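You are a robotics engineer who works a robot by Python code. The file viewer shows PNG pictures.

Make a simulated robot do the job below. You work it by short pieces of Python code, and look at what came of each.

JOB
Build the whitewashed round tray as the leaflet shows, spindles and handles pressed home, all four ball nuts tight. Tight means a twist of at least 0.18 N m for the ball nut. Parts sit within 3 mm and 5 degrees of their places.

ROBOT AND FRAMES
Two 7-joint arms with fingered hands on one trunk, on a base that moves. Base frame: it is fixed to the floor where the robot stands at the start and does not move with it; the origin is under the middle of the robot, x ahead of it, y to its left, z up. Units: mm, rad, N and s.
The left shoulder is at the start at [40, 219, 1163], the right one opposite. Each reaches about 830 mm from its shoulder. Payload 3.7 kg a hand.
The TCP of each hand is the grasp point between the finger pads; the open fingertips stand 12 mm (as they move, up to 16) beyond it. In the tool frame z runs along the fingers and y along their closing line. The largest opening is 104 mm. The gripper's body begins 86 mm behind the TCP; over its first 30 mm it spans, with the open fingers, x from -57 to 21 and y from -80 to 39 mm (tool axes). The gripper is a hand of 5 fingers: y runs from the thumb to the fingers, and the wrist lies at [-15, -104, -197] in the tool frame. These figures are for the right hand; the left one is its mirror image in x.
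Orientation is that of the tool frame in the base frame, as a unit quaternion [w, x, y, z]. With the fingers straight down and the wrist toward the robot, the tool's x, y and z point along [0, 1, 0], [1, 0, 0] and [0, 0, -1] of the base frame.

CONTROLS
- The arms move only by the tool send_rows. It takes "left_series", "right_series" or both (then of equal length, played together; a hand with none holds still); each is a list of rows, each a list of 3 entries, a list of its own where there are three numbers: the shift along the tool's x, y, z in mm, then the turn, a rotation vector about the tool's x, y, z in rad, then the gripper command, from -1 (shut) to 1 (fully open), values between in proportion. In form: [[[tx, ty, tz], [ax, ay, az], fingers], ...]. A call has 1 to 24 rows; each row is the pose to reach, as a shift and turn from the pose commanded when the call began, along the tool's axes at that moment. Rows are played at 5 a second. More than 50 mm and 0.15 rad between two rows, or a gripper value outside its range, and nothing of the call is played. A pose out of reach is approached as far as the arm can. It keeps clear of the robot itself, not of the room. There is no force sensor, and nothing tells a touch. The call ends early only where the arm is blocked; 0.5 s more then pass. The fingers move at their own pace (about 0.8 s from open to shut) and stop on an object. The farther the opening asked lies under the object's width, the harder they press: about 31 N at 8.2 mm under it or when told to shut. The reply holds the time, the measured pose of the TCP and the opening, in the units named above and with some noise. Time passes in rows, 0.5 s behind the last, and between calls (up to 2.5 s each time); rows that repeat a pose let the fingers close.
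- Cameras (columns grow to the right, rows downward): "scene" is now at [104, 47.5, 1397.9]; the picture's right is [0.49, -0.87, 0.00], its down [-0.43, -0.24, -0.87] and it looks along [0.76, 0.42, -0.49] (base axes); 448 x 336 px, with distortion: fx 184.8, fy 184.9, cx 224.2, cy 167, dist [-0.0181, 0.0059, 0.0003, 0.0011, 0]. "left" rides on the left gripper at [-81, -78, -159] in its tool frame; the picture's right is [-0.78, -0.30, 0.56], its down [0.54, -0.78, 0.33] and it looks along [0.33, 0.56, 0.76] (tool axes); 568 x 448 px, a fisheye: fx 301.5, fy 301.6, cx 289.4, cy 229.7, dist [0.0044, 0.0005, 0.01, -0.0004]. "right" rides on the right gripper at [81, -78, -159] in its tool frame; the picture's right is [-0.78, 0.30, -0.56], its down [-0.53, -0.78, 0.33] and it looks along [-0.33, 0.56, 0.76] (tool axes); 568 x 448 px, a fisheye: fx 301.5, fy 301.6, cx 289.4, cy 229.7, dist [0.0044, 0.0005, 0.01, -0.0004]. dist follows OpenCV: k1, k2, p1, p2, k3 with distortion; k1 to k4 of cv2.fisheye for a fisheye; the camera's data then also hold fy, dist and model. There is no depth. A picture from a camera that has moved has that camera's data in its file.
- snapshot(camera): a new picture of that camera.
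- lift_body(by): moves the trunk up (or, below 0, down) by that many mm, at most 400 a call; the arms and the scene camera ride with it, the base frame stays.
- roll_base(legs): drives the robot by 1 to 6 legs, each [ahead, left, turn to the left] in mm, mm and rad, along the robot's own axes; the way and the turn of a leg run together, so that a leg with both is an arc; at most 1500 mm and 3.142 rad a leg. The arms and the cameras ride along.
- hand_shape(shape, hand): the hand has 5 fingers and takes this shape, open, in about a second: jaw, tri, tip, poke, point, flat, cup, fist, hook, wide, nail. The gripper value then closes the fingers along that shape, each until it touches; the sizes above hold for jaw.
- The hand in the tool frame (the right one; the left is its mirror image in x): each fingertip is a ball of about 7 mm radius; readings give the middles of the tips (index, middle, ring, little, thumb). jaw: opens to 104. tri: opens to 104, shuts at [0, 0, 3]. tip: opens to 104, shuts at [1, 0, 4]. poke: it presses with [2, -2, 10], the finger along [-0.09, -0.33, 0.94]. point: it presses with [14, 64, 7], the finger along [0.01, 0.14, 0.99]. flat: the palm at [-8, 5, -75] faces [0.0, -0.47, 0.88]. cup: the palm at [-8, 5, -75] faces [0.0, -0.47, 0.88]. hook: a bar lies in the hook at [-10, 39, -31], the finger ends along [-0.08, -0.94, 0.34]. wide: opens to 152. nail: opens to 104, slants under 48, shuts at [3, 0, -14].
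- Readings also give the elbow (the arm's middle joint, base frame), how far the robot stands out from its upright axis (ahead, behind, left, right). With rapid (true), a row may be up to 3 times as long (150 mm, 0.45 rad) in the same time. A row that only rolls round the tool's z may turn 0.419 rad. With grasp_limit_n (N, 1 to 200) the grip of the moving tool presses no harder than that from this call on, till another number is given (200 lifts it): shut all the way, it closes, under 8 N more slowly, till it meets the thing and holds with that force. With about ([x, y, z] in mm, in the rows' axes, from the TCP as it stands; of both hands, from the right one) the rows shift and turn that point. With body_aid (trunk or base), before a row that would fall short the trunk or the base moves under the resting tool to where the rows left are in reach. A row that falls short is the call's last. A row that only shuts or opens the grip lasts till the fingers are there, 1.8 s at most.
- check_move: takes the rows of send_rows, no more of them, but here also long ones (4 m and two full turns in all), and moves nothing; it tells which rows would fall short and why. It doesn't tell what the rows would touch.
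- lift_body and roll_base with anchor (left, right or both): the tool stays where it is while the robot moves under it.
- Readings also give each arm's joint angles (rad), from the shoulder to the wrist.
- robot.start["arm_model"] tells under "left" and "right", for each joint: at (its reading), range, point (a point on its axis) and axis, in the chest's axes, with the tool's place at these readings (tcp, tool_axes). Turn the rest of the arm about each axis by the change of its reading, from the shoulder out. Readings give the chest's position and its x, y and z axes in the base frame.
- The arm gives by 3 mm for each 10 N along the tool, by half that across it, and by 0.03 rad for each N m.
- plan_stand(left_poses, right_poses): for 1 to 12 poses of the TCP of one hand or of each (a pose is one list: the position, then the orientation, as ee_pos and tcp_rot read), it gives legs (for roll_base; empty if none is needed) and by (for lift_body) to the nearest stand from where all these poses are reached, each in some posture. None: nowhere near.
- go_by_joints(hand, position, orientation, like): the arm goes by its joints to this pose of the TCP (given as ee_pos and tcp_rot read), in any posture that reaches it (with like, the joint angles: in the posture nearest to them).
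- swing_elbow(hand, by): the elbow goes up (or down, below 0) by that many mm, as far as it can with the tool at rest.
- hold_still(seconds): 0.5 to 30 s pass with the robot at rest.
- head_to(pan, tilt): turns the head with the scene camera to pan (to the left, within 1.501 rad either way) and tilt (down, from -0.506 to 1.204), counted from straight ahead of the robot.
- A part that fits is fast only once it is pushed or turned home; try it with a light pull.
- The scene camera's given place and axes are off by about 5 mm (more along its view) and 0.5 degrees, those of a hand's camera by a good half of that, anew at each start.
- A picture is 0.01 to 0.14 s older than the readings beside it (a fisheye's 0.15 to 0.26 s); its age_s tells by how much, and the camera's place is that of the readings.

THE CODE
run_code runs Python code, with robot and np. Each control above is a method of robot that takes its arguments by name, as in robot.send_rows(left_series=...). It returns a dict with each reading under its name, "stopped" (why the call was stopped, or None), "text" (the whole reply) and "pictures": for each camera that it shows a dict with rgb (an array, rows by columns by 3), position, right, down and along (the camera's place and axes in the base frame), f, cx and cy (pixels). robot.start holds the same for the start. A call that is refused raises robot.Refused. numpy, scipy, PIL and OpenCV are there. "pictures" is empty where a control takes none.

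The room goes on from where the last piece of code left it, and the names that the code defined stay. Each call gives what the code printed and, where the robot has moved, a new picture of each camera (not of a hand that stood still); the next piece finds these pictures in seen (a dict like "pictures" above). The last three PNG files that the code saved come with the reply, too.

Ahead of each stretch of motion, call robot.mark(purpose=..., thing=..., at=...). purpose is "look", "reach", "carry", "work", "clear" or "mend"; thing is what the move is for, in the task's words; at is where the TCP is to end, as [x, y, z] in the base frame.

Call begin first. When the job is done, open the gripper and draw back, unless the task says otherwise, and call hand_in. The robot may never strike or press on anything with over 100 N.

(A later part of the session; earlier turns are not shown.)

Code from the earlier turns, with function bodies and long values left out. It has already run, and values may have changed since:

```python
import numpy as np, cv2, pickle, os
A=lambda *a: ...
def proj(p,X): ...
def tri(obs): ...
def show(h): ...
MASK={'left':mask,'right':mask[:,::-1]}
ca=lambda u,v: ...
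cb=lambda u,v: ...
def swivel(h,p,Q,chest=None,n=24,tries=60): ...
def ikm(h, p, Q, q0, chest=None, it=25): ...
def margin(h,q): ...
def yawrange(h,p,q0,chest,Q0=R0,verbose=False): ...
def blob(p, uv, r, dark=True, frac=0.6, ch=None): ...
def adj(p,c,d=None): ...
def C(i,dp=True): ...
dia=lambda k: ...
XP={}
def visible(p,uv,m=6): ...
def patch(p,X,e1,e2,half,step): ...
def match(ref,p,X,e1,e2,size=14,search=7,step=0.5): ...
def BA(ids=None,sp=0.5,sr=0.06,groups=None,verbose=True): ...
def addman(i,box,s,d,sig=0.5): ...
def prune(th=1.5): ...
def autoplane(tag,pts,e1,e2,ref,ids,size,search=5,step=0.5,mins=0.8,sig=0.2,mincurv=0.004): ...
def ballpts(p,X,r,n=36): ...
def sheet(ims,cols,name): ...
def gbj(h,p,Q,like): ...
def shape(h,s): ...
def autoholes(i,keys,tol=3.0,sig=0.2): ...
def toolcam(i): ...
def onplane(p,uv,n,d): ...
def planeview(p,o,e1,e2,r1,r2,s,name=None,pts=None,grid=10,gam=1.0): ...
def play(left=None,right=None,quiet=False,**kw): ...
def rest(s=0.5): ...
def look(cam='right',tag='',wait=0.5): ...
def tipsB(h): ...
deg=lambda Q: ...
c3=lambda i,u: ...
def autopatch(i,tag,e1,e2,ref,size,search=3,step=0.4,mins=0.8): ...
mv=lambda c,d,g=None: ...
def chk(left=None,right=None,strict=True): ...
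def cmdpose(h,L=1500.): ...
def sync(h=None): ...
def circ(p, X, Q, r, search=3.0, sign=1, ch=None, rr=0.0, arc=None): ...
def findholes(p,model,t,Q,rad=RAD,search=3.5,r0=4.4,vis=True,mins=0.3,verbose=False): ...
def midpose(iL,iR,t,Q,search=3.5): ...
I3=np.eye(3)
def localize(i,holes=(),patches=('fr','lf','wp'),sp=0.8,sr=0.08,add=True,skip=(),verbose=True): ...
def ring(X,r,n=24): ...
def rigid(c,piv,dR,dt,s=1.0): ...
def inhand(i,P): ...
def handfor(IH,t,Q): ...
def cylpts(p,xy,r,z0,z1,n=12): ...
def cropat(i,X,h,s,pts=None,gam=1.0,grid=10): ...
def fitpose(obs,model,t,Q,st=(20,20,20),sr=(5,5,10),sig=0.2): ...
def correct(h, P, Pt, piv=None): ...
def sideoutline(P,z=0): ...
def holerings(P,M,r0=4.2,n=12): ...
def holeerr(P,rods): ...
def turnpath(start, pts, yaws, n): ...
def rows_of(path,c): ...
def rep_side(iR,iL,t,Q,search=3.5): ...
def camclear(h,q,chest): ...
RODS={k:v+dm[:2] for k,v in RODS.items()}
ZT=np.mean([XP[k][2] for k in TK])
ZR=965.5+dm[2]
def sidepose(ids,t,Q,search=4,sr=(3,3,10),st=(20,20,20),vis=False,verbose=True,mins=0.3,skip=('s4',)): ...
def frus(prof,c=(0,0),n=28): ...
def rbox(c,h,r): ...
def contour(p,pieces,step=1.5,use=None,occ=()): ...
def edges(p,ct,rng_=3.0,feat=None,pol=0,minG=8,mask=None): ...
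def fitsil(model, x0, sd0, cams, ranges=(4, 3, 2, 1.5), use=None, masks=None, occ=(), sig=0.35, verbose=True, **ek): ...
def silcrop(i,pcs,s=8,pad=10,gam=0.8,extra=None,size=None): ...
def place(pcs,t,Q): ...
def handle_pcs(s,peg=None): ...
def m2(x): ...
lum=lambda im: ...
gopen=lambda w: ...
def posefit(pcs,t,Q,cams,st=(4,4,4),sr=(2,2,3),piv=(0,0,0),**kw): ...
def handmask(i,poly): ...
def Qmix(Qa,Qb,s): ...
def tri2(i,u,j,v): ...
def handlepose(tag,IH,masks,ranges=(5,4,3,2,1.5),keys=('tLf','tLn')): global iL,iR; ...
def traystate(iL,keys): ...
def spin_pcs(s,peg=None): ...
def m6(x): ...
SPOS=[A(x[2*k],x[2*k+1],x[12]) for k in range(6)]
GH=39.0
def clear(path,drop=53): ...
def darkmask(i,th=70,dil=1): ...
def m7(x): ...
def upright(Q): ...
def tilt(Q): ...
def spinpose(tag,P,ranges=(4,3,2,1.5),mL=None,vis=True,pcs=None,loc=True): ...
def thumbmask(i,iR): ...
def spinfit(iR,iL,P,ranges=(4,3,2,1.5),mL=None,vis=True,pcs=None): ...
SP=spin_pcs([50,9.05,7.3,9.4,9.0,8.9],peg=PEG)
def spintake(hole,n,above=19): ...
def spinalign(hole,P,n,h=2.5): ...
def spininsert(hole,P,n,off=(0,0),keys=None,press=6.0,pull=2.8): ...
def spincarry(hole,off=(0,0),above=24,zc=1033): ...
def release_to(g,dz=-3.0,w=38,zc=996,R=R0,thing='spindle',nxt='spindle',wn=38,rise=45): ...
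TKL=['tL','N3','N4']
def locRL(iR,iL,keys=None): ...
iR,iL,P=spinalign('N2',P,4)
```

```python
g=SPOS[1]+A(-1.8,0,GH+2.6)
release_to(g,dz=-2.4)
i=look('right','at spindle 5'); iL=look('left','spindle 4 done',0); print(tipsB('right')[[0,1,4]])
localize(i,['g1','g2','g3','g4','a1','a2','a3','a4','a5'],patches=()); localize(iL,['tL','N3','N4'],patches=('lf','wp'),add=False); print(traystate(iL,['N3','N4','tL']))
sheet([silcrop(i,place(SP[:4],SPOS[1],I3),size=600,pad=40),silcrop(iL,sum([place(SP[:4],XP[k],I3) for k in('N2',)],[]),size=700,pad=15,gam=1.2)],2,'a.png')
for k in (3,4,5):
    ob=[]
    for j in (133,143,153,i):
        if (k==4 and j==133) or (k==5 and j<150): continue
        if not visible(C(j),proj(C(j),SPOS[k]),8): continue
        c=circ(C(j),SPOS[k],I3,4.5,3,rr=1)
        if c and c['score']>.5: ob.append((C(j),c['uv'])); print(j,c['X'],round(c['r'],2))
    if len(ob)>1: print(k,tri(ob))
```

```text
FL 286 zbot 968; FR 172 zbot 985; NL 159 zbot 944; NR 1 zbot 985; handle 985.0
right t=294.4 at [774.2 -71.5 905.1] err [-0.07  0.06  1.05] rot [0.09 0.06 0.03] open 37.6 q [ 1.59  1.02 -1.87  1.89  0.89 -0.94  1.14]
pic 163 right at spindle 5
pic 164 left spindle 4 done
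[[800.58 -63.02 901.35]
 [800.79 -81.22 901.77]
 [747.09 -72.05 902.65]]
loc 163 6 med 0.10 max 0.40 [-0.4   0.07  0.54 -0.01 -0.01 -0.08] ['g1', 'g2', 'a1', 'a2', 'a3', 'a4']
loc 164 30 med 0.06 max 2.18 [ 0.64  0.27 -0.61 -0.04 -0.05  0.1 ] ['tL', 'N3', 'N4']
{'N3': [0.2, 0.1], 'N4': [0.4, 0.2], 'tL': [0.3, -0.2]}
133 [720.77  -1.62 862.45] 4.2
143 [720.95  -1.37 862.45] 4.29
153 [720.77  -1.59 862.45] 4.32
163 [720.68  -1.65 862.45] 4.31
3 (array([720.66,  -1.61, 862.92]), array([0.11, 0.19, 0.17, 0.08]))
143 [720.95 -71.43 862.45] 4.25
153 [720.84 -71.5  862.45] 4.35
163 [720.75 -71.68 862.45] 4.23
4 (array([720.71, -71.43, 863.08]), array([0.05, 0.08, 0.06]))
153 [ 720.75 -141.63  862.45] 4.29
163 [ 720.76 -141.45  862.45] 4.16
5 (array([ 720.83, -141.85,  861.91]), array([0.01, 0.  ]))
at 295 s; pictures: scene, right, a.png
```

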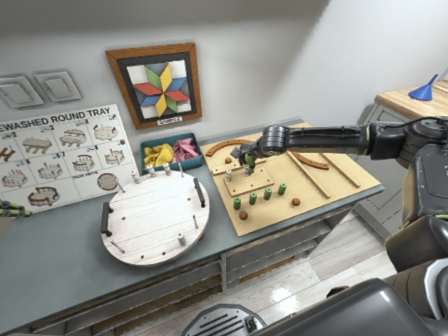

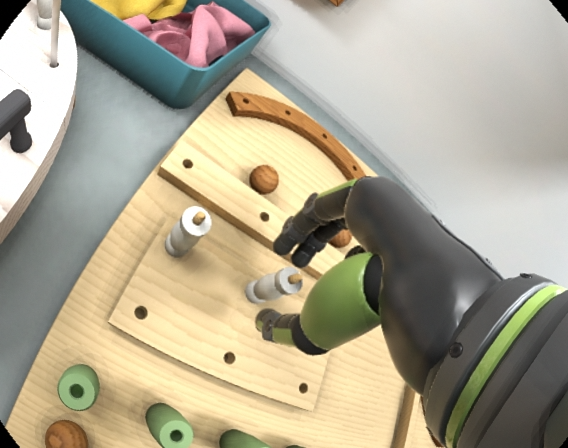

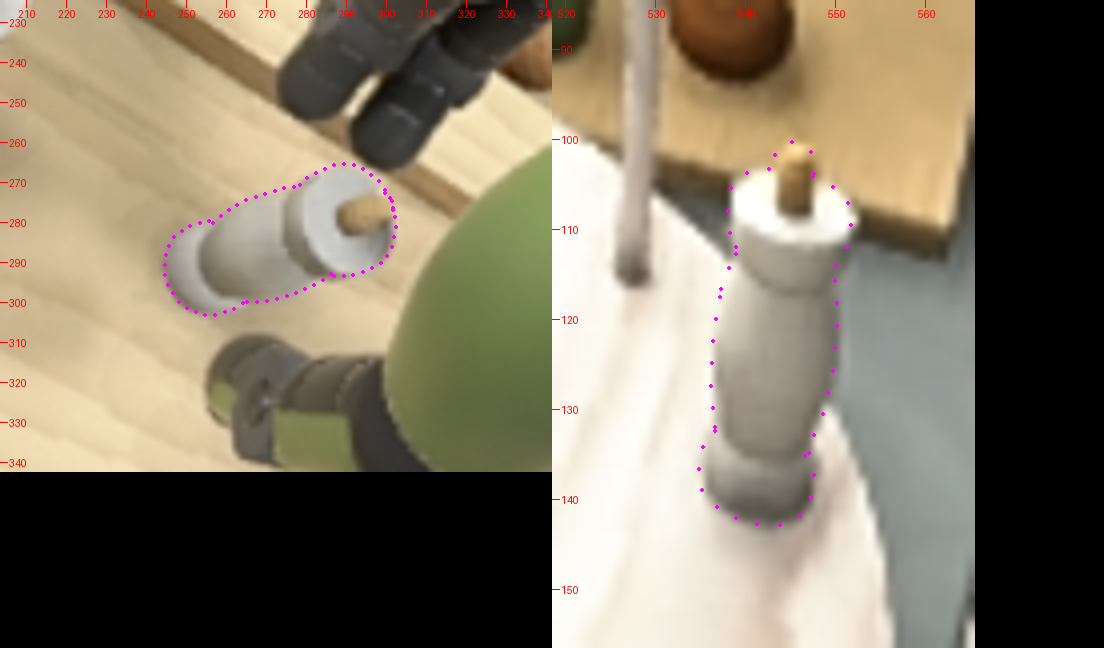

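```python
TKL=['tL','N4']
iR,iL,P=spintake('N3',5,above=18)
```

```text
5.8 [[9.2, 9.0, 4.0], [-9.3, 9.9, 4.4], [-23.6, -6.9, -62.0], [-35.9, -6.9, -67.6], [0.2, -13.1, 3.5]]
FL 267 zbot 980; FR 162 zbot 980; NL 109 zbot 901; NR 17 zbot 980; handle 980.0
right t=301.8 at [572.43 259.82 953.9 ] err [-0.07 -1.48 -0.38] rot [-0.16  0.03 -0.06] open 5.6 q [ 1.74 -0.02 -1.8   2.16  1.06 -1.66  2.21]
pic 165 right spindle 5 over N3
pic 166 left spindle 5 over N3
[[9.0, 8.2, 3.3], [-8.9, 8.9, 5.0]] [0.2, -13.1, 3.5] 5.6
loc 165 4 med 0.27 max 0.38 [ 0.86  0.5  -0.11  0.02 -0.01 -0.07] ['tL', 'N4']
loc 166 29 med 0.05 max 2.17 [-0.5   0.98  0.18 -0.08 -0.11  0.  ] ['tL', 'N4']
fit [ 1.15 -0.44 -1.11  4.17  2.8   0.  ] sd [0.13 0.18 0.24 0.28 0.21 0.01] n [88, 68] med 0.28
base [571.62 263.29 912.44] tilt [4.17 2.8 ] tip [571.05 264.14 900.69]
at 302 s; pictures: scene, right, a.png
```

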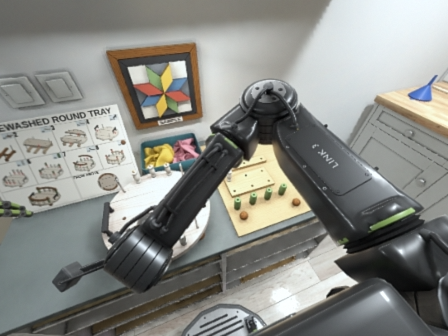

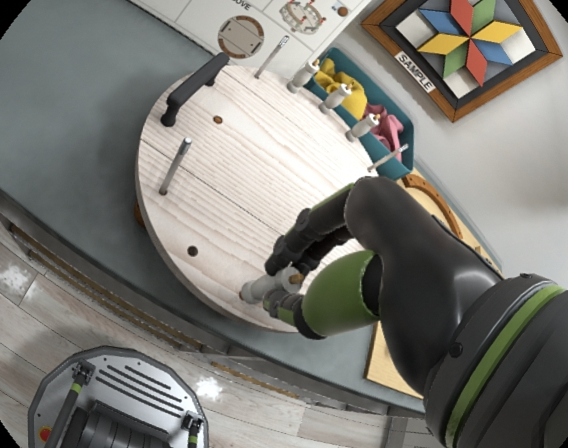

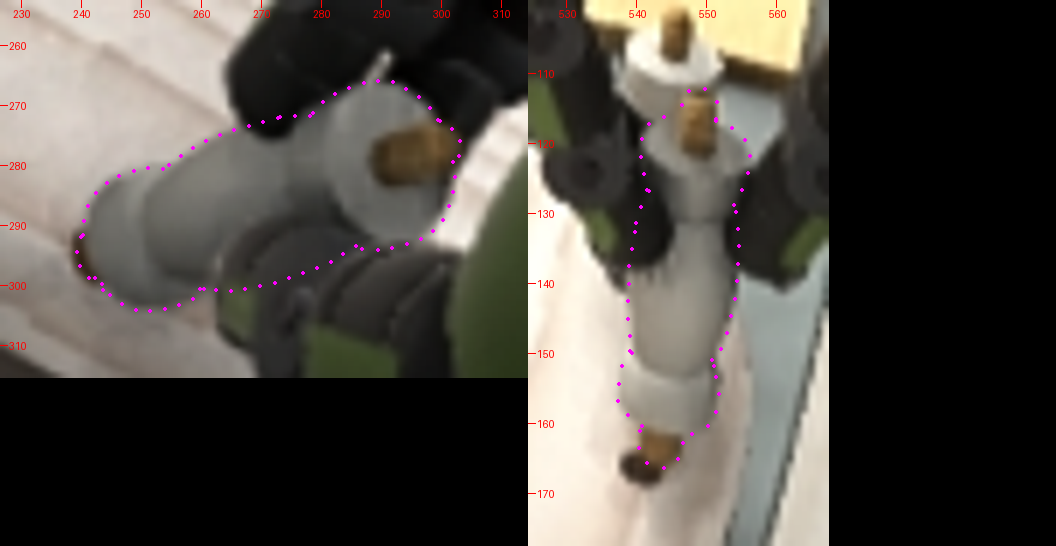

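```python
XP['N3']=XP['N3']+A(-0.3,0,0); XP['N4']=XP['N4']+A(-0.45,0,0)
iR,iL,P=spinalign('N3',P,5)
```

```text
right t=303.1 at [572.94 261.98 951.4 ] err [ 0.41 -0.39  0.95] rot [ 0.08 -0.14  0.13] open 5.6 q [ 1.7  -0.08 -1.8   2.12  1.03 -1.77  2.19]
pic 167 right spindle 5 at N3
pic 168 left spindle 5 at N3
[[9.0, 8.2, 3.3], [-8.9, 8.9, 5.0]] [0.2, -13.1, 3.5] 5.6
loc 167 4 med 0.14 max 0.25 [ 0.27 -0.22  0.11 -0.01 -0.01 -0.01] ['tL', 'N4']
loc 168 29 med 0.04 max 2.21 [-0.38  0.61  0.19 -0.06 -0.11 -0.01] ['tL', 'N4']
fit [-0.03  0.91  0.36 -0.16 -0.28 -0.  ] sd [0.15 0.19 0.25 0.26 0.22 0.01] n [87, 66] med 0.22
base [573.86 262.09 908.95] tilt [-0.16 -0.28] tip [573.92 262.06 897.15]
hole [573.7  261.3  894.28] err [0.22 0.76 2.86]
at 304 s; pictures: scene, right, a.png, b.png
```

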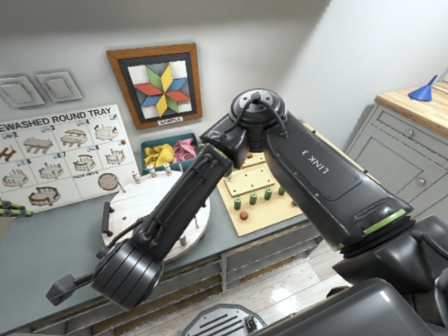

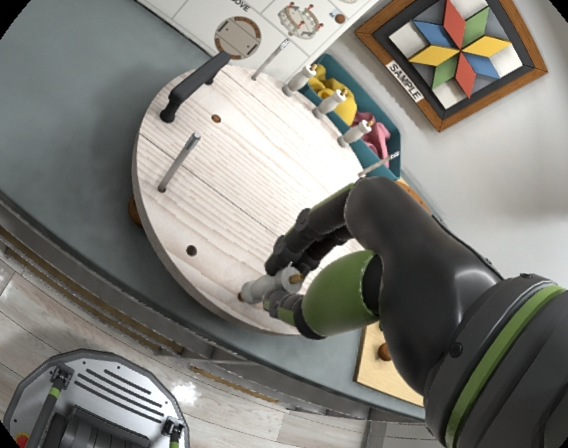

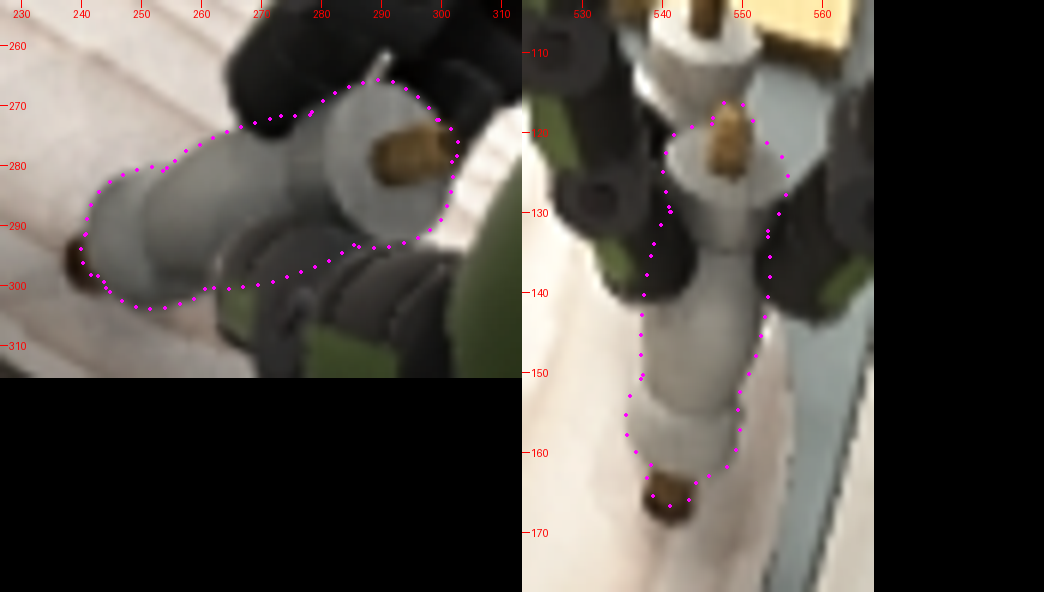

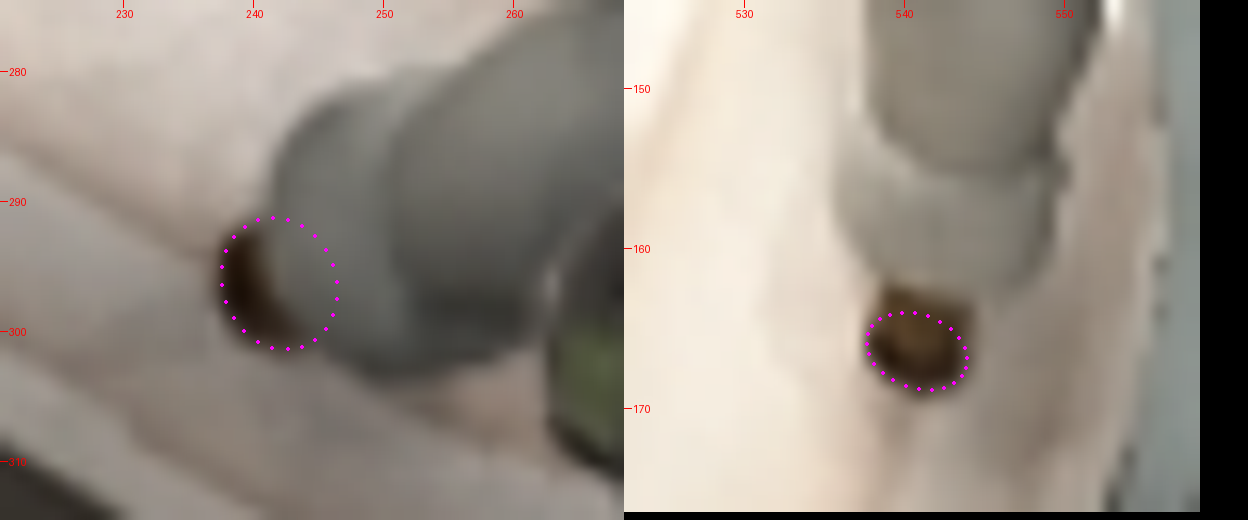

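```python
o=spininsert('N3',P,5,(0.0,0.3),press=5.5,pull=2.4)
```

```text
right t=304.7 at [572.29 261.69 941.4 ] err [-0.27 -0.06  0.01] rot [-0.15 -0.33 -0.03] open 5.6 q [ 1.59 -0.07 -1.78  2.12  0.94 -1.84  2.14]
right t=306.0 at [572.92 261.66 936.1 ] err [ 0.36 -0.09  5.81] rot [-0.02 -0.12 -0.2 ] open 5.0 q [ 1.47 -0.04 -1.72  2.1   0.85 -1.92  2.06]
give 5.05716676599036
pic 169 right spindle 5 pressed
pic 170 left spindle 5 pressed
[[8.4, 8.0, 3.8], [-8.8, 7.9, 3.8]] [1.5, -12.9, 3.5] 5.0
loc 169 4 med 0.09 max 0.39 [ 0.57  0.98  0.31  0.02 -0.02 -0.01] ['tL', 'N4']
loc 170 29 med 0.04 max 2.16 [ 0.46  1.07 -1.03  0.02 -0.12 -0.03] ['tL', 'N4']
fit [ 0.04  0.63  0.01 -0.79  0.62  0.  ] sd [0.16 0.19 0.26 0.25 0.22 0.01] n [82, 61] med 0.21
base [573.3  261.38 894.8 ] tilt [-0.79  0.62] tip [573.17 261.22 883.01]
{'tL': [0.7, -0.3], 'N4': [0.2, 0.0]}
right t=307.5 at [573.16 263.39 937.3 ] err [ 0.59  1.64 -0.45] rot [-0.22  0.17 -0.05] open 4.6 q [ 1.47 -0.04 -1.72  2.11  0.85 -1.93  2.06]
pic 171 right spindle 5 pull
pic 172 left spindle 5 pull
[[9.2, 8.8, 4.1], [-8.5, 8.7, 4.7]] [1.5, -12.9, 3.5] 5.1
loc 171 4 med 0.34 max 0.89 [-0.28 -1.29  0.4  -0.02  0.    0.  ] ['tL', 'N4']
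loc 172 29 med 0.05 max 2.19 [-1.12  0.85 -0.52  0.1   0.04 -0.02] ['tL', 'N4']
fit [-0.15  0.32 -1.95  0.63 -0.33 -0.  ] sd [0.15 0.18 0.25 0.24 0.21 0.01] n [87, 62] med 0.18
base [573.39 262.14 894.85] tilt [-0.16  0.29] tip [573.33 262.11 883.05]
{'tL': [0.5, -0.3], 'N4': [-0.2, 0.2]}
at 308 s; pictures: scene, right, a.png, b.png
```

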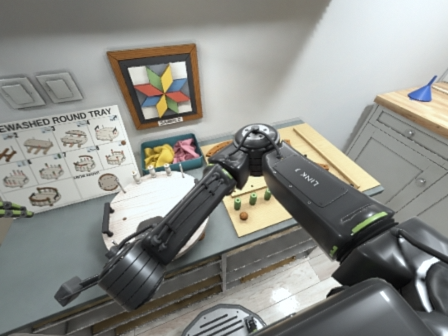

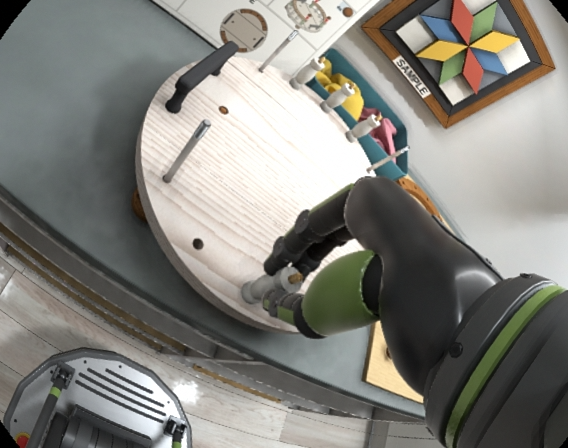

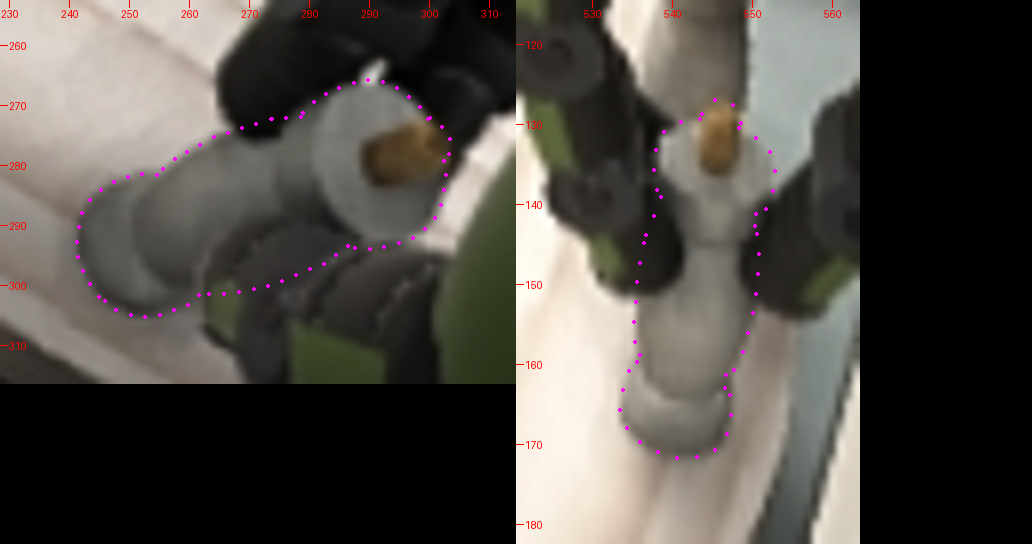

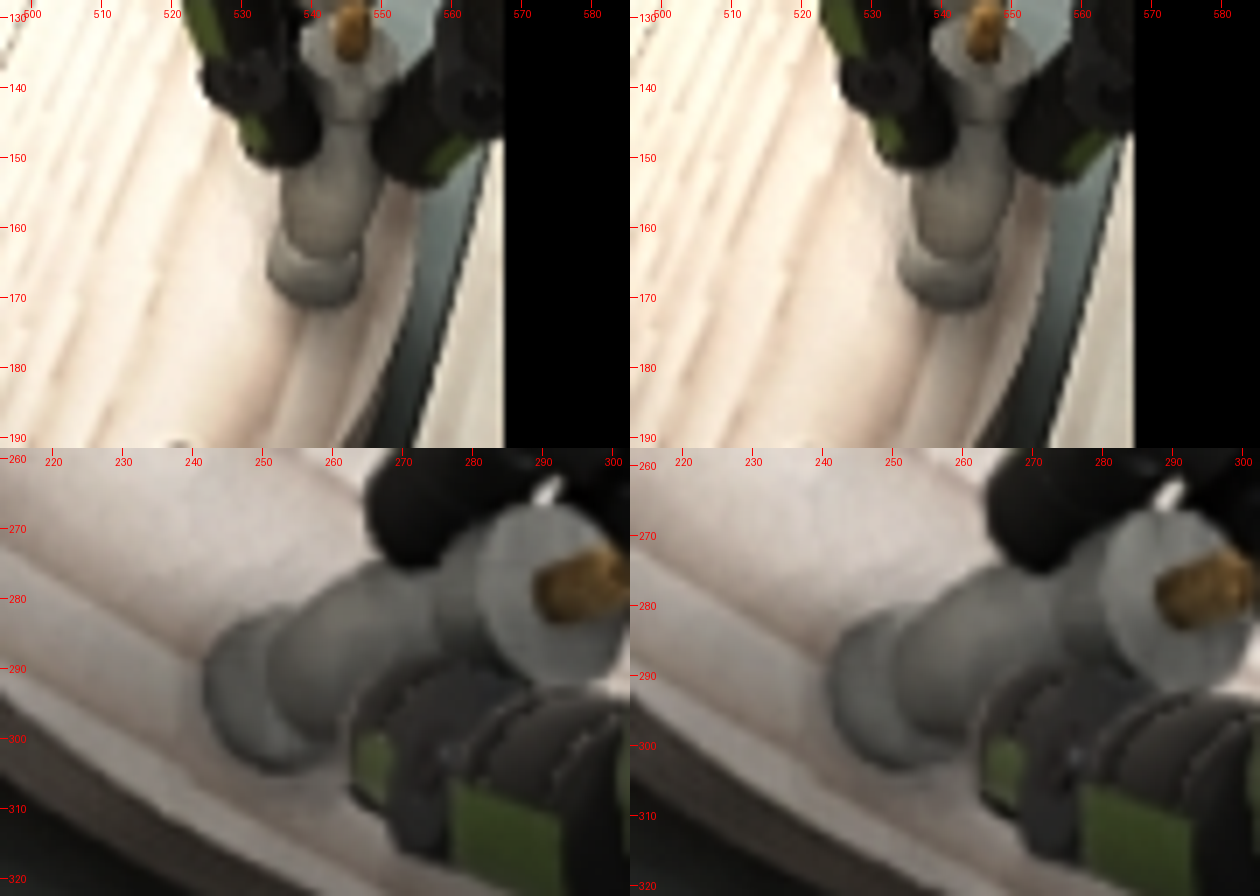

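```python
g=SPOS[0]+A(-1.8,0,GH+2.6)
release_to(g,dz=-1.5)
i=look('right','at spindle 6'); iL=look('left','spindle 5 done',0); print(tipsB('right')[[0,1,4]])
localize(i,['g1','g2','g3','g4','a1','a2','a3','tR'],patches=()); localize(iL,['tL'],patches=('lf','wp'),add=False); print(traystate(iL,['N4','tL']), circ(C(iL),XP['N4'],I3,4.2,3,rr=1))
sheet([silcrop(i,place(SP[:4],SPOS[0],I3),size=600,pad=40),silcrop(iL,sum([place(SP[:4],XP[k],I3) for k in('N2','N3')],[]),size=700,pad=15,gam=1.2)],2,'a.png')
```

```text
FL 260 zbot 985; FR 138 zbot 985; NL 109 zbot 945; NR 28 zbot 985; handle 985.0
right t=313.0 at [774.82  -0.4  904.2 ] err [0.54 1.13 0.15] rot [-0.16  0.03 -0.22] open 38.9 q [ 1.52  0.85 -1.79  1.9   0.81 -1.09  1.3 ]
pic 173 right at spindle 6
pic 174 left spindle 5 done
[[800.77   8.26 900.66]
 [801.    -9.54 899.91]
 [747.53  -0.33 901.51]]
loc 173 4 med 0.11 max 0.17 [ 0.29  0.04 -0.04  0.   -0.   -0.  ] ['a1', 'a2', 'a3', 'tR']
loc 174 28 med 0.04 max 2.14 [-0.92  1.07 -0.96  0.09 -0.   -0.04] ['tL']
{'N4': [-0.5, 0.6], 'tL': [0.3, -0.2]} {'X': array([584.45, 316.68, 894.28]), 'uv': array([521.42, 194.61]), 'r': np.float64(4.002979528128807), 'score': 0.8643445372581482, 'res': 0.08314908887341609, 'd': array([0.3 , 1.08])}
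at 313 s; pictures: scene, right, a.png
```

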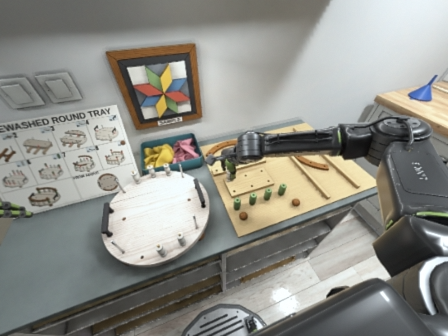

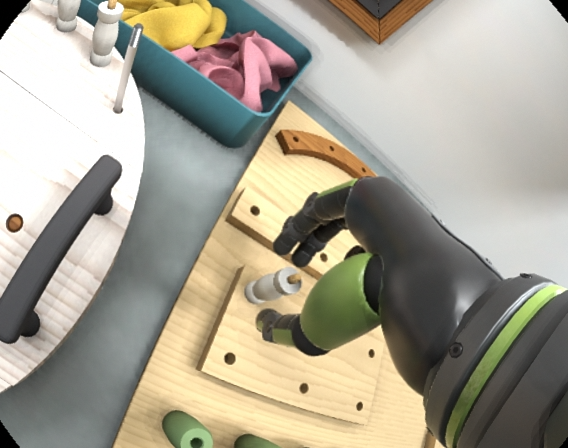

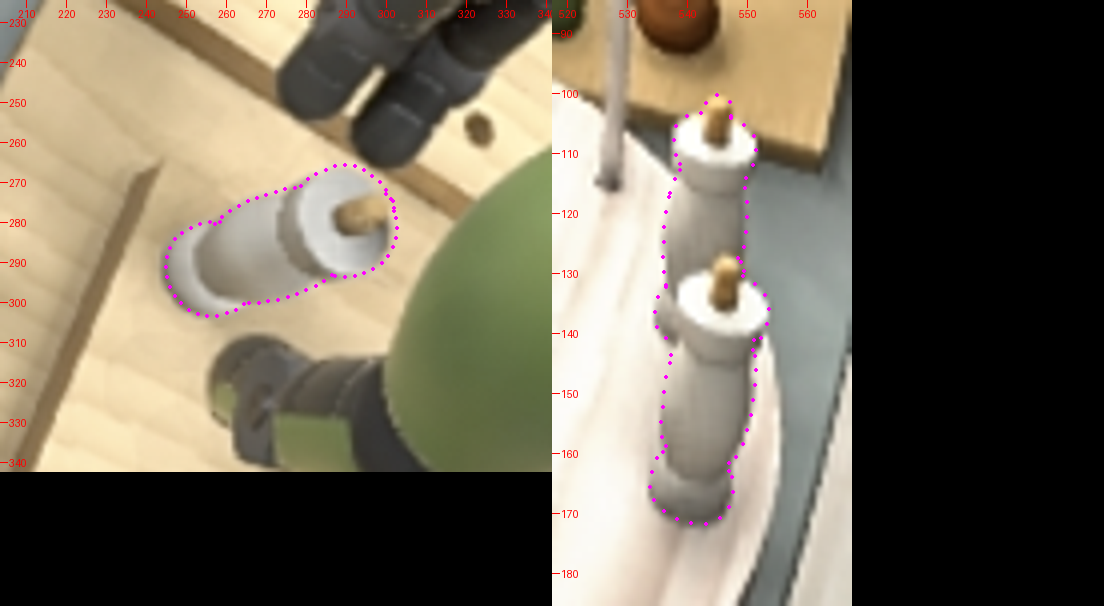

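```python
XP['N4']=A(584.45,316.5,ZT); XP['N3']=A(573.9,262.1,ZT); XP['N2']=A(584.6,207.8,ZT)
TKL=['tL']
iR,iL,P=spintake('N4',6,above=18)
```

```text
7.7 [[9.7, 10.1, 4.1], [-7.9, 7.5, 4.1], [-25.1, -7.3, -56.1], [-35.7, -8.6, -62.0], [-0.2, -16.0, 3.1]]
FL 230 zbot 980; FR 126 zbot 980; NL 56 zbot 901; NR 54 zbot 980; handle 980.0
right t=318.9 at [584.67 316.82 953.1 ] err [ 1.72  0.32 -1.18] rot [0.03 0.16 0.1 ] open 7.7 q [ 1.57 -0.14 -1.69  1.94  0.96 -1.77  2.05]
pic 175 right spindle 6 over N4
pic 176 left spindle 6 over N4
[[9.7, 10.1, 4.1], [-8.5, 6.7, 4.0]] [0.4, -13.1, 3.5] 7.9
loc 175 5 med 0.06 max 0.49 [ 0.29  1.66 -0.5   0.03  0.02 -0.  ] ['tL']
loc 176 28 med 0.05 max 2.11 [-1.16  1.19 -0.97  0.08 -0.   -0.04] ['tL']
fit [ 1.28  1.3  -1.51  3.1   3.93  0.  ] sd [0.14 0.17 0.26 0.22 0.2  0.01] n [94, 74] med 0.25
base [583.2  321.28 911.24] tilt [3.1  3.93] tip [582.39 321.91 899.49]
at 319 s; pictures: scene, right, a.png
```

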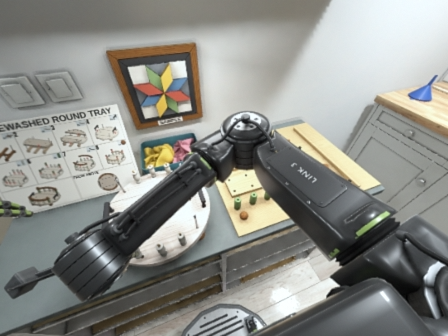

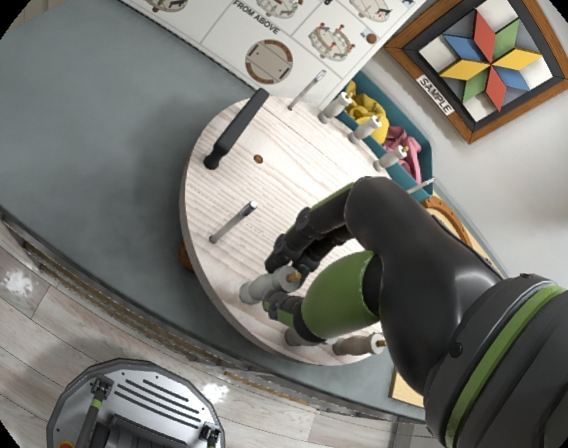

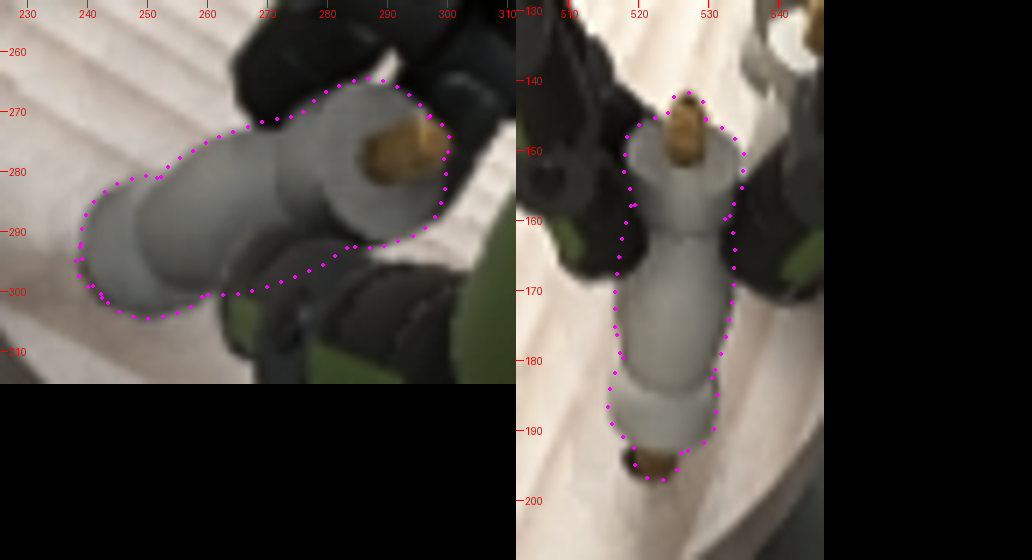

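```python
iR,iL,P=spinalign('N4',P,6)
```

```text
right t=320.2 at [582.23 314.65 950.6 ] err [ 0.99  0.59 -1.1 ] rot [-0.09  0.08  0.12] open 7.9 q [ 1.53 -0.18 -1.7   1.94  0.89 -1.87  2.04]
pic 177 right spindle 6 at N4
pic 178 left spindle 6 at N4
[[9.7, 10.1, 4.1], [-8.5, 6.7, 4.0]] [0.4, -13.1, 3.5] 7.9
loc 177 6 med 0.07 max 0.82 [ 0.12  0.31 -0.95  0.03  0.04 -0.07] ['tL']
loc 178 28 med 0.05 max 2.11 [-0.97  1.03 -1.2   0.1   0.   -0.04] ['tL']
fit [-1.2  -0.34  1.45 -0.39 -0.08  0.  ] sd [0.16 0.18 0.27 0.24 0.23 0.01] n [93, 67] med 0.30
base [583.3  315.89 910.04] tilt [-0.39 -0.08] tip [583.31 315.8  898.24]
hole [584.45 316.5  894.28] err [-1.14 -0.7   3.96]
at 321 s; pictures: scene, right, a.png, b.png
```

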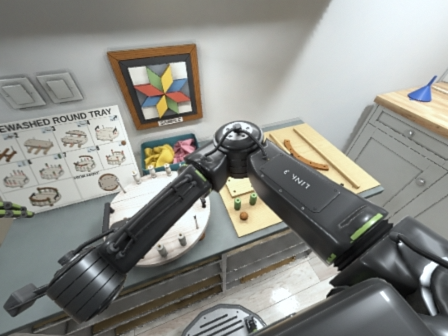

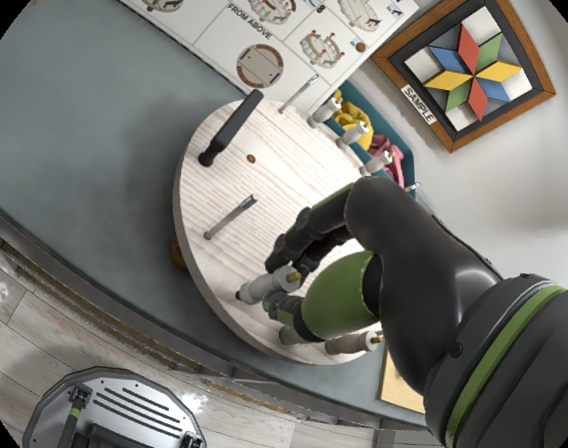

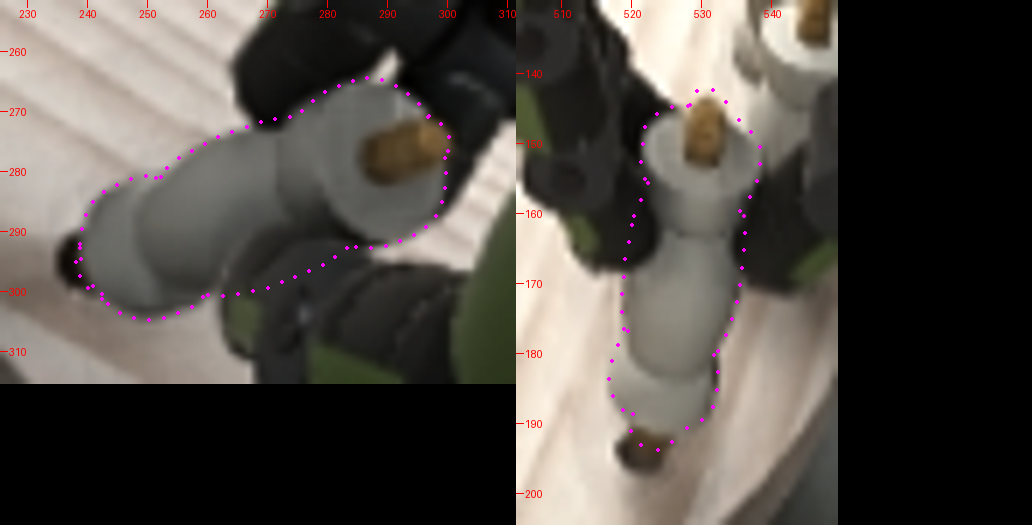

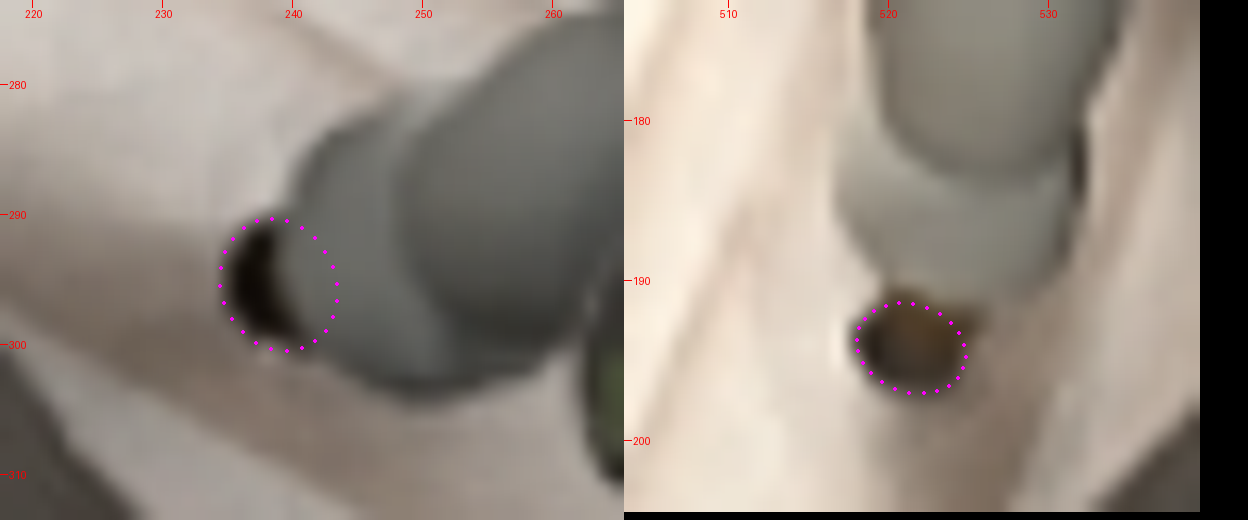

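```python
o=spininsert('N4',P,6,(-0.1,0.0),press=5.3,pull=2.6)
```

```text
right t=321.7 at [583.49 315.13 942.5 ] err [1.14 0.74 0.97] rot [-0.1  -0.15  0.14] open 8.1 q [ 1.5  -0.18 -1.7   1.94  0.86 -1.88  2.03]
right t=322.9 at [583.15 313.97 934.7 ] err [ 0.81 -0.41  4.07] rot [-0.06 -0.41 -0.02] open 8.7 q [ 1.44 -0.17 -1.69  1.93  0.79 -1.92  2.  ]
give 3.9666136401742733
pic 179 right spindle 6 pressed
pic 180 left spindle 6 pressed
[[8.9, 9.6, 3.9], [-9.1, 7.1, 3.1]] [-0.5, -12.9, 4.2] 8.3
loc 179 5 med 0.08 max 0.46 [ 0.26  0.4   0.    0.02 -0.02 -0.03] ['tL']
loc 180 28 med 0.05 max 2.17 [-0.91  1.01 -1.04  0.09 -0.   -0.03] ['tL']
fit [-0.61  0.83  0.53 -0.45 -0.23  0.  ] sd [0.19 0.2  0.3  0.23 0.23 0.01] n [88, 59] med 0.24
base [583.99 317.02 895.32] tilt [-0.45 -0.23] tip [584.04 316.93 883.52]
{'tL': [0.4, -0.2]}
right t=324.4 at [582.42 314.04 936.3 ] err [ 0.08 -0.35 -0.9 ] rot [-0.07  0.01  0.13] open 7.2 q [ 1.44 -0.17 -1.68  1.93  0.8  -1.92  1.99]
pic 181 right spindle 6 pull
pic 182 left spindle 6 pull
[[7.8, 9.8, 4.3], [-9.1, 7.1, 3.1]] [0.5, -13.5, 3.4] 7.7
loc 181 5 med 0.07 max 0.31 [ 0.68 -0.21  0.26 -0.01 -0.03 -0.08] ['tL']
loc 182 28 med 0.05 max 2.12 [-0.82  1.1  -1.11  0.09 -0.   -0.04] ['tL']
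fit [-0.62  0.25 -2.48  0.23  0.19 -0.  ] sd [0.17 0.18 0.27 0.24 0.23 0.01] n [84, 67] med 0.27
base [583.24 317.43 894.84] tilt [-0.22 -0.04] tip [583.25 317.39 883.04]
{'tL': [0.4, -0.2]}
at 325 s; pictures: scene, right, a.png, b.png
```

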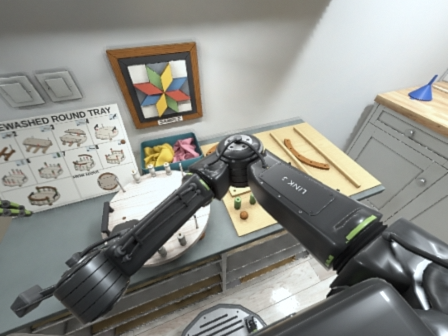

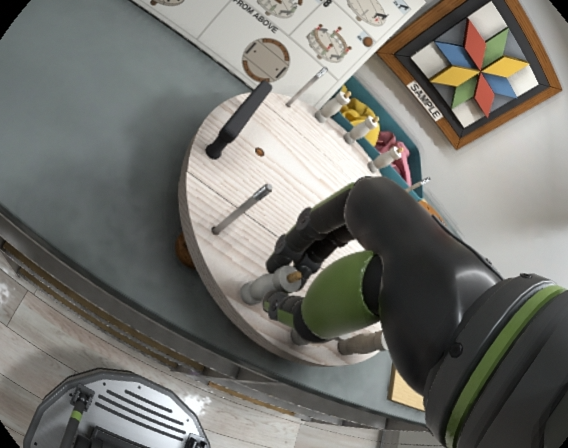

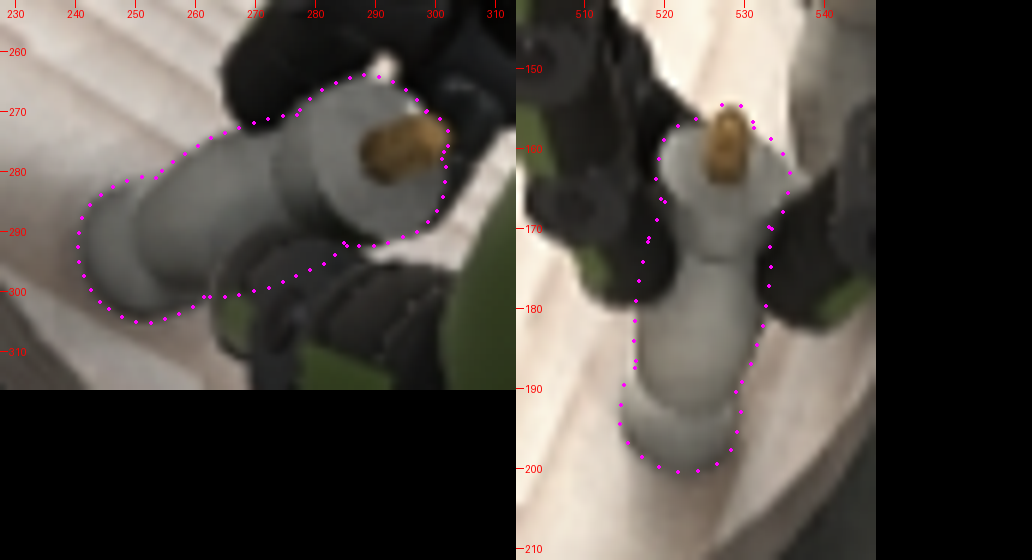

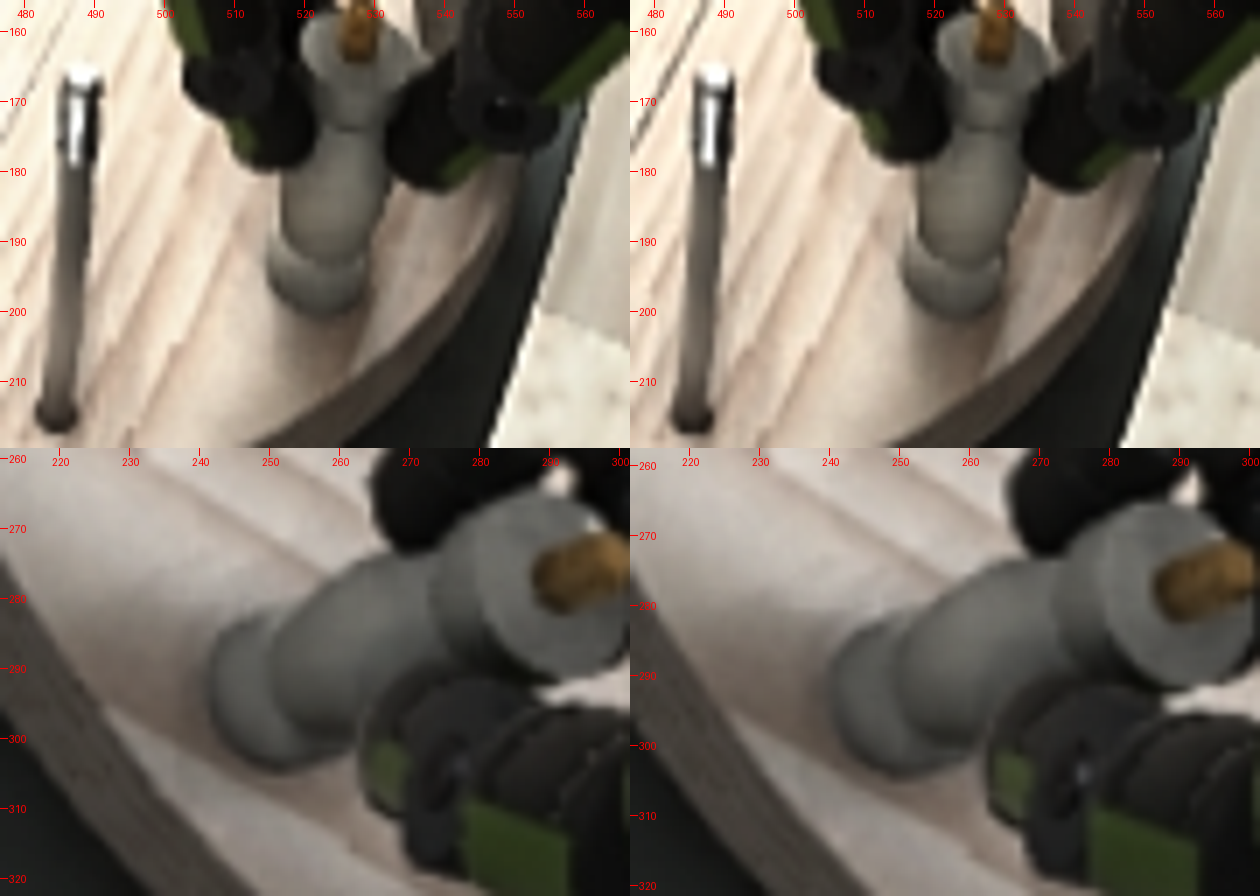

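```python
def slv_pcs(s):
    H,r0,r1,r2=s
    return [frus([(r0,0),(r1,H*.2),(r2,H*.5),(r1,H*.8),(r0,H)],n=28)]
ids=[120,133,143]
def m8(x): return sum([place(slv_pcs(x[:4]),A(x[5+2*k],x[6+2*k],x[4]),I3) for k in range(4)],[])
x0=np.r_[50,9.5,10.7,11,848,np.concatenate([XP['g%d'%k][:2] for k in(1,2,3,4)])]
grn=lambda im:(im[...,1]-im[...,0])*1.5
x,sd=fitsil(m8,x0,np.r_[2,2,2,2,2,[1]*8],[C(j) for j in ids],ranges=(4,3,2,1.5),masks=[MASK['right']]*3,feat=grn,pol=-1,minG=4)
SLS=x[:4]; GZ=x[4]; GPOS=[A(x[5+2*k],x[6+2*k],GZ) for k in range(4)]; SL=slv_pcs(SLS)
sheet([silcrop(j,m8(x),size=1100,pad=10) for j in (133,143)],1,'a.png')
for k in ('g1','g2','g3','g4'): print([ (lambda c: None if c is None else (c['X'][:2].round(1).tolist(),round(c['r'],2)))(circ(C(j),XP[k],I3,3.6,2,rr=1)) for j in (133,143)])
print(RODS,ZR)
```

```text
fit [  46.83   10.31   11.22   11.78  850.31  660.81   13.24  660.76  -44.6   660.76 -102.5   660.83 -160.62] sd [0.29 0.04 0.03 0.04 0.22 0.03 0.04 0.04 0.04 0.04 0.07 0.05 0.14] n [276, 317, 308] med 0.12
[([660.8, 13.3], np.float64(3.36)), ([660.8, 13.2], np.float64(3.36))]
[([660.9, -44.8], np.float64(3.32)), ([660.8, -44.6], np.float64(3.39))]
[([660.8, -102.5], np.float64(3.21)), ([660.8, -102.6], np.float64(3.37))]
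[([660.6, -160.7], np.float64(3.39)), ([660.7, -160.6], np.float64(3.2))]
{'FL': array([823.27, 362.5 ]), 'FR': array([823.27, 160.9 ]), 'NL': array([614.07, 362.5 ]), 'NR': array([614.07, 160.9 ])} 966.2088689401586
at 325 s; pictures: a.png
```

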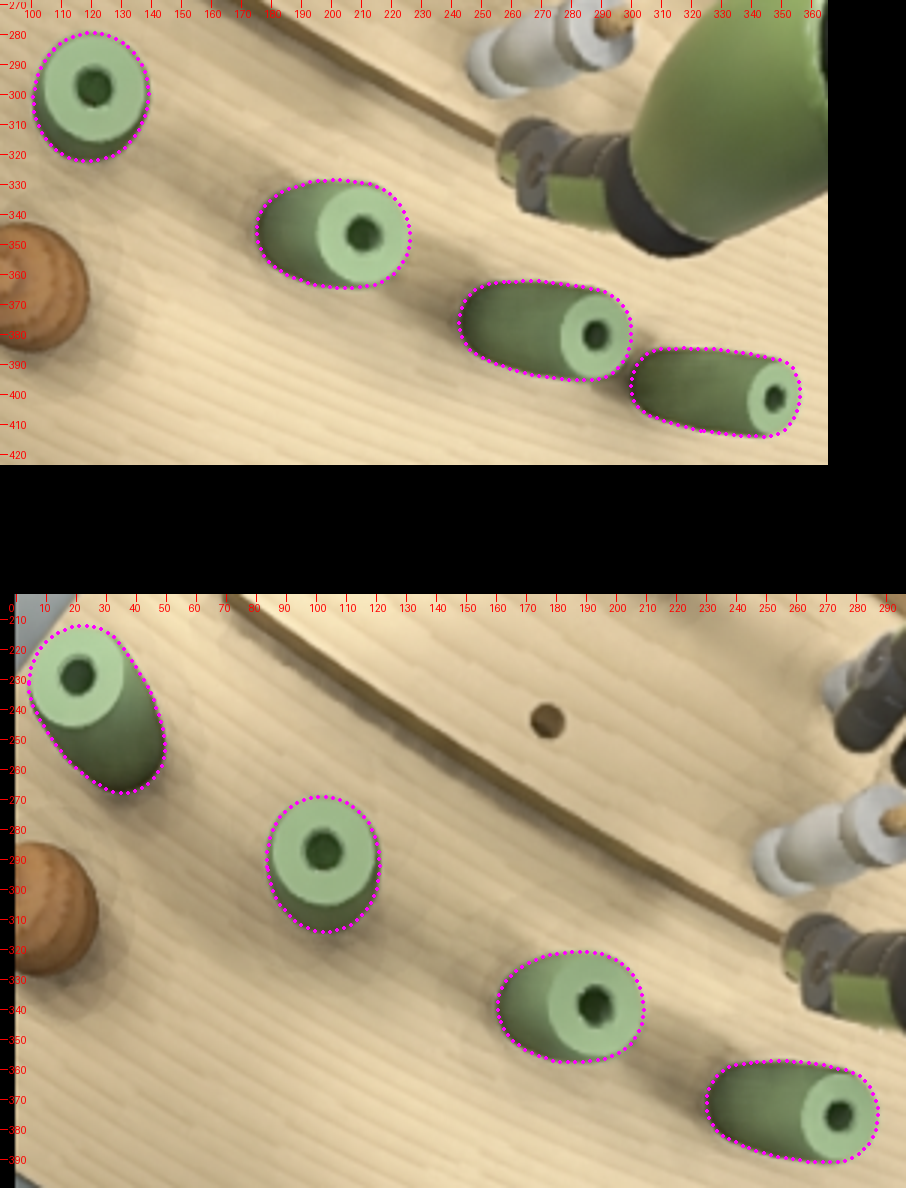

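```python
def m9(x): return sum([place(slv_pcs([50,x[0],x[1],x[2]]),A(*GPOS[k][:2],848.0),I3) for k in range(4)],[])
x,sd=fitsil(m9,[9.7,11,11.7],[1,1,1],[C(j) for j in ids],ranges=(3,2,1.5),masks=[MASK['right']]*3,minG=4)
SLS=np.r_[50,x]; SL=slv_pcs(SLS); GPOS=[A(*p[:2],848.0) for p in GPOS]
print([circ(C(j),XP[k],I3,9.8,2,sign=-1,rr=1,arc=a)['r'] for j,k,a in((133,'g1',(120,300)),(143,'g2',(90,270)))])
GS=39.0
g=GPOS[0]+A(-1.5,0,GS+3.0)
release_to(g,dz=-1.5,nxt='green sleeve',wn=42)
i=look('right','at sleeve 1'); iL=look('left','spindle 6 done',0); print(tipsB('right')[[0,1,4]])
localize(i,['tR','g2','g3','g4'],patches=('lf',)); localize(iL,['tL'],patches=('lf','wp'),add=False)
sheet([silcrop(i,place(SL,GPOS[0],I3),size=600,pad=40),silcrop(iL,sum([place(SP[:4],XP[k],I3) for k in('N2','N3','N4')],[]),size=800,pad=15,gam=1.2)],2,'a.png')
```

```text
fit [10.06 11.35 11.85] sd [0.03 0.03 0.04] n [274, 322, 309] med 0.22
[np.float64(9.426228087219924), np.float64(9.582977312899986)]
FL 245 zbot 978; FR 195 zbot 985; NL 58 zbot 946; NR 7 zbot 985; handle 985.0
right t=329.7 at [658.22  13.4  888.5 ] err [-1.09  0.16 -1.5 ] rot [-0.06  0.09  0.03] open 41.9 q [ 1.55  0.95 -1.95  2.32  0.61 -1.25  1.61]
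pic 183 right at sleeve 1
pic 184 left spindle 6 done
[[686.02  22.39 884.34]
 [685.93   4.09 884.56]
 [629.23  13.46 886.15]]
loc 183 1 med 0.13 max 0.13 [-0.09  0.66  0.13  0.02 -0.    0.01] ['tR']
loc 184 28 med 0.04 max 2.14 [-0.8   1.02 -1.    0.1   0.   -0.03] ['tL']
at 330 s; pictures: scene, right, a.png
```

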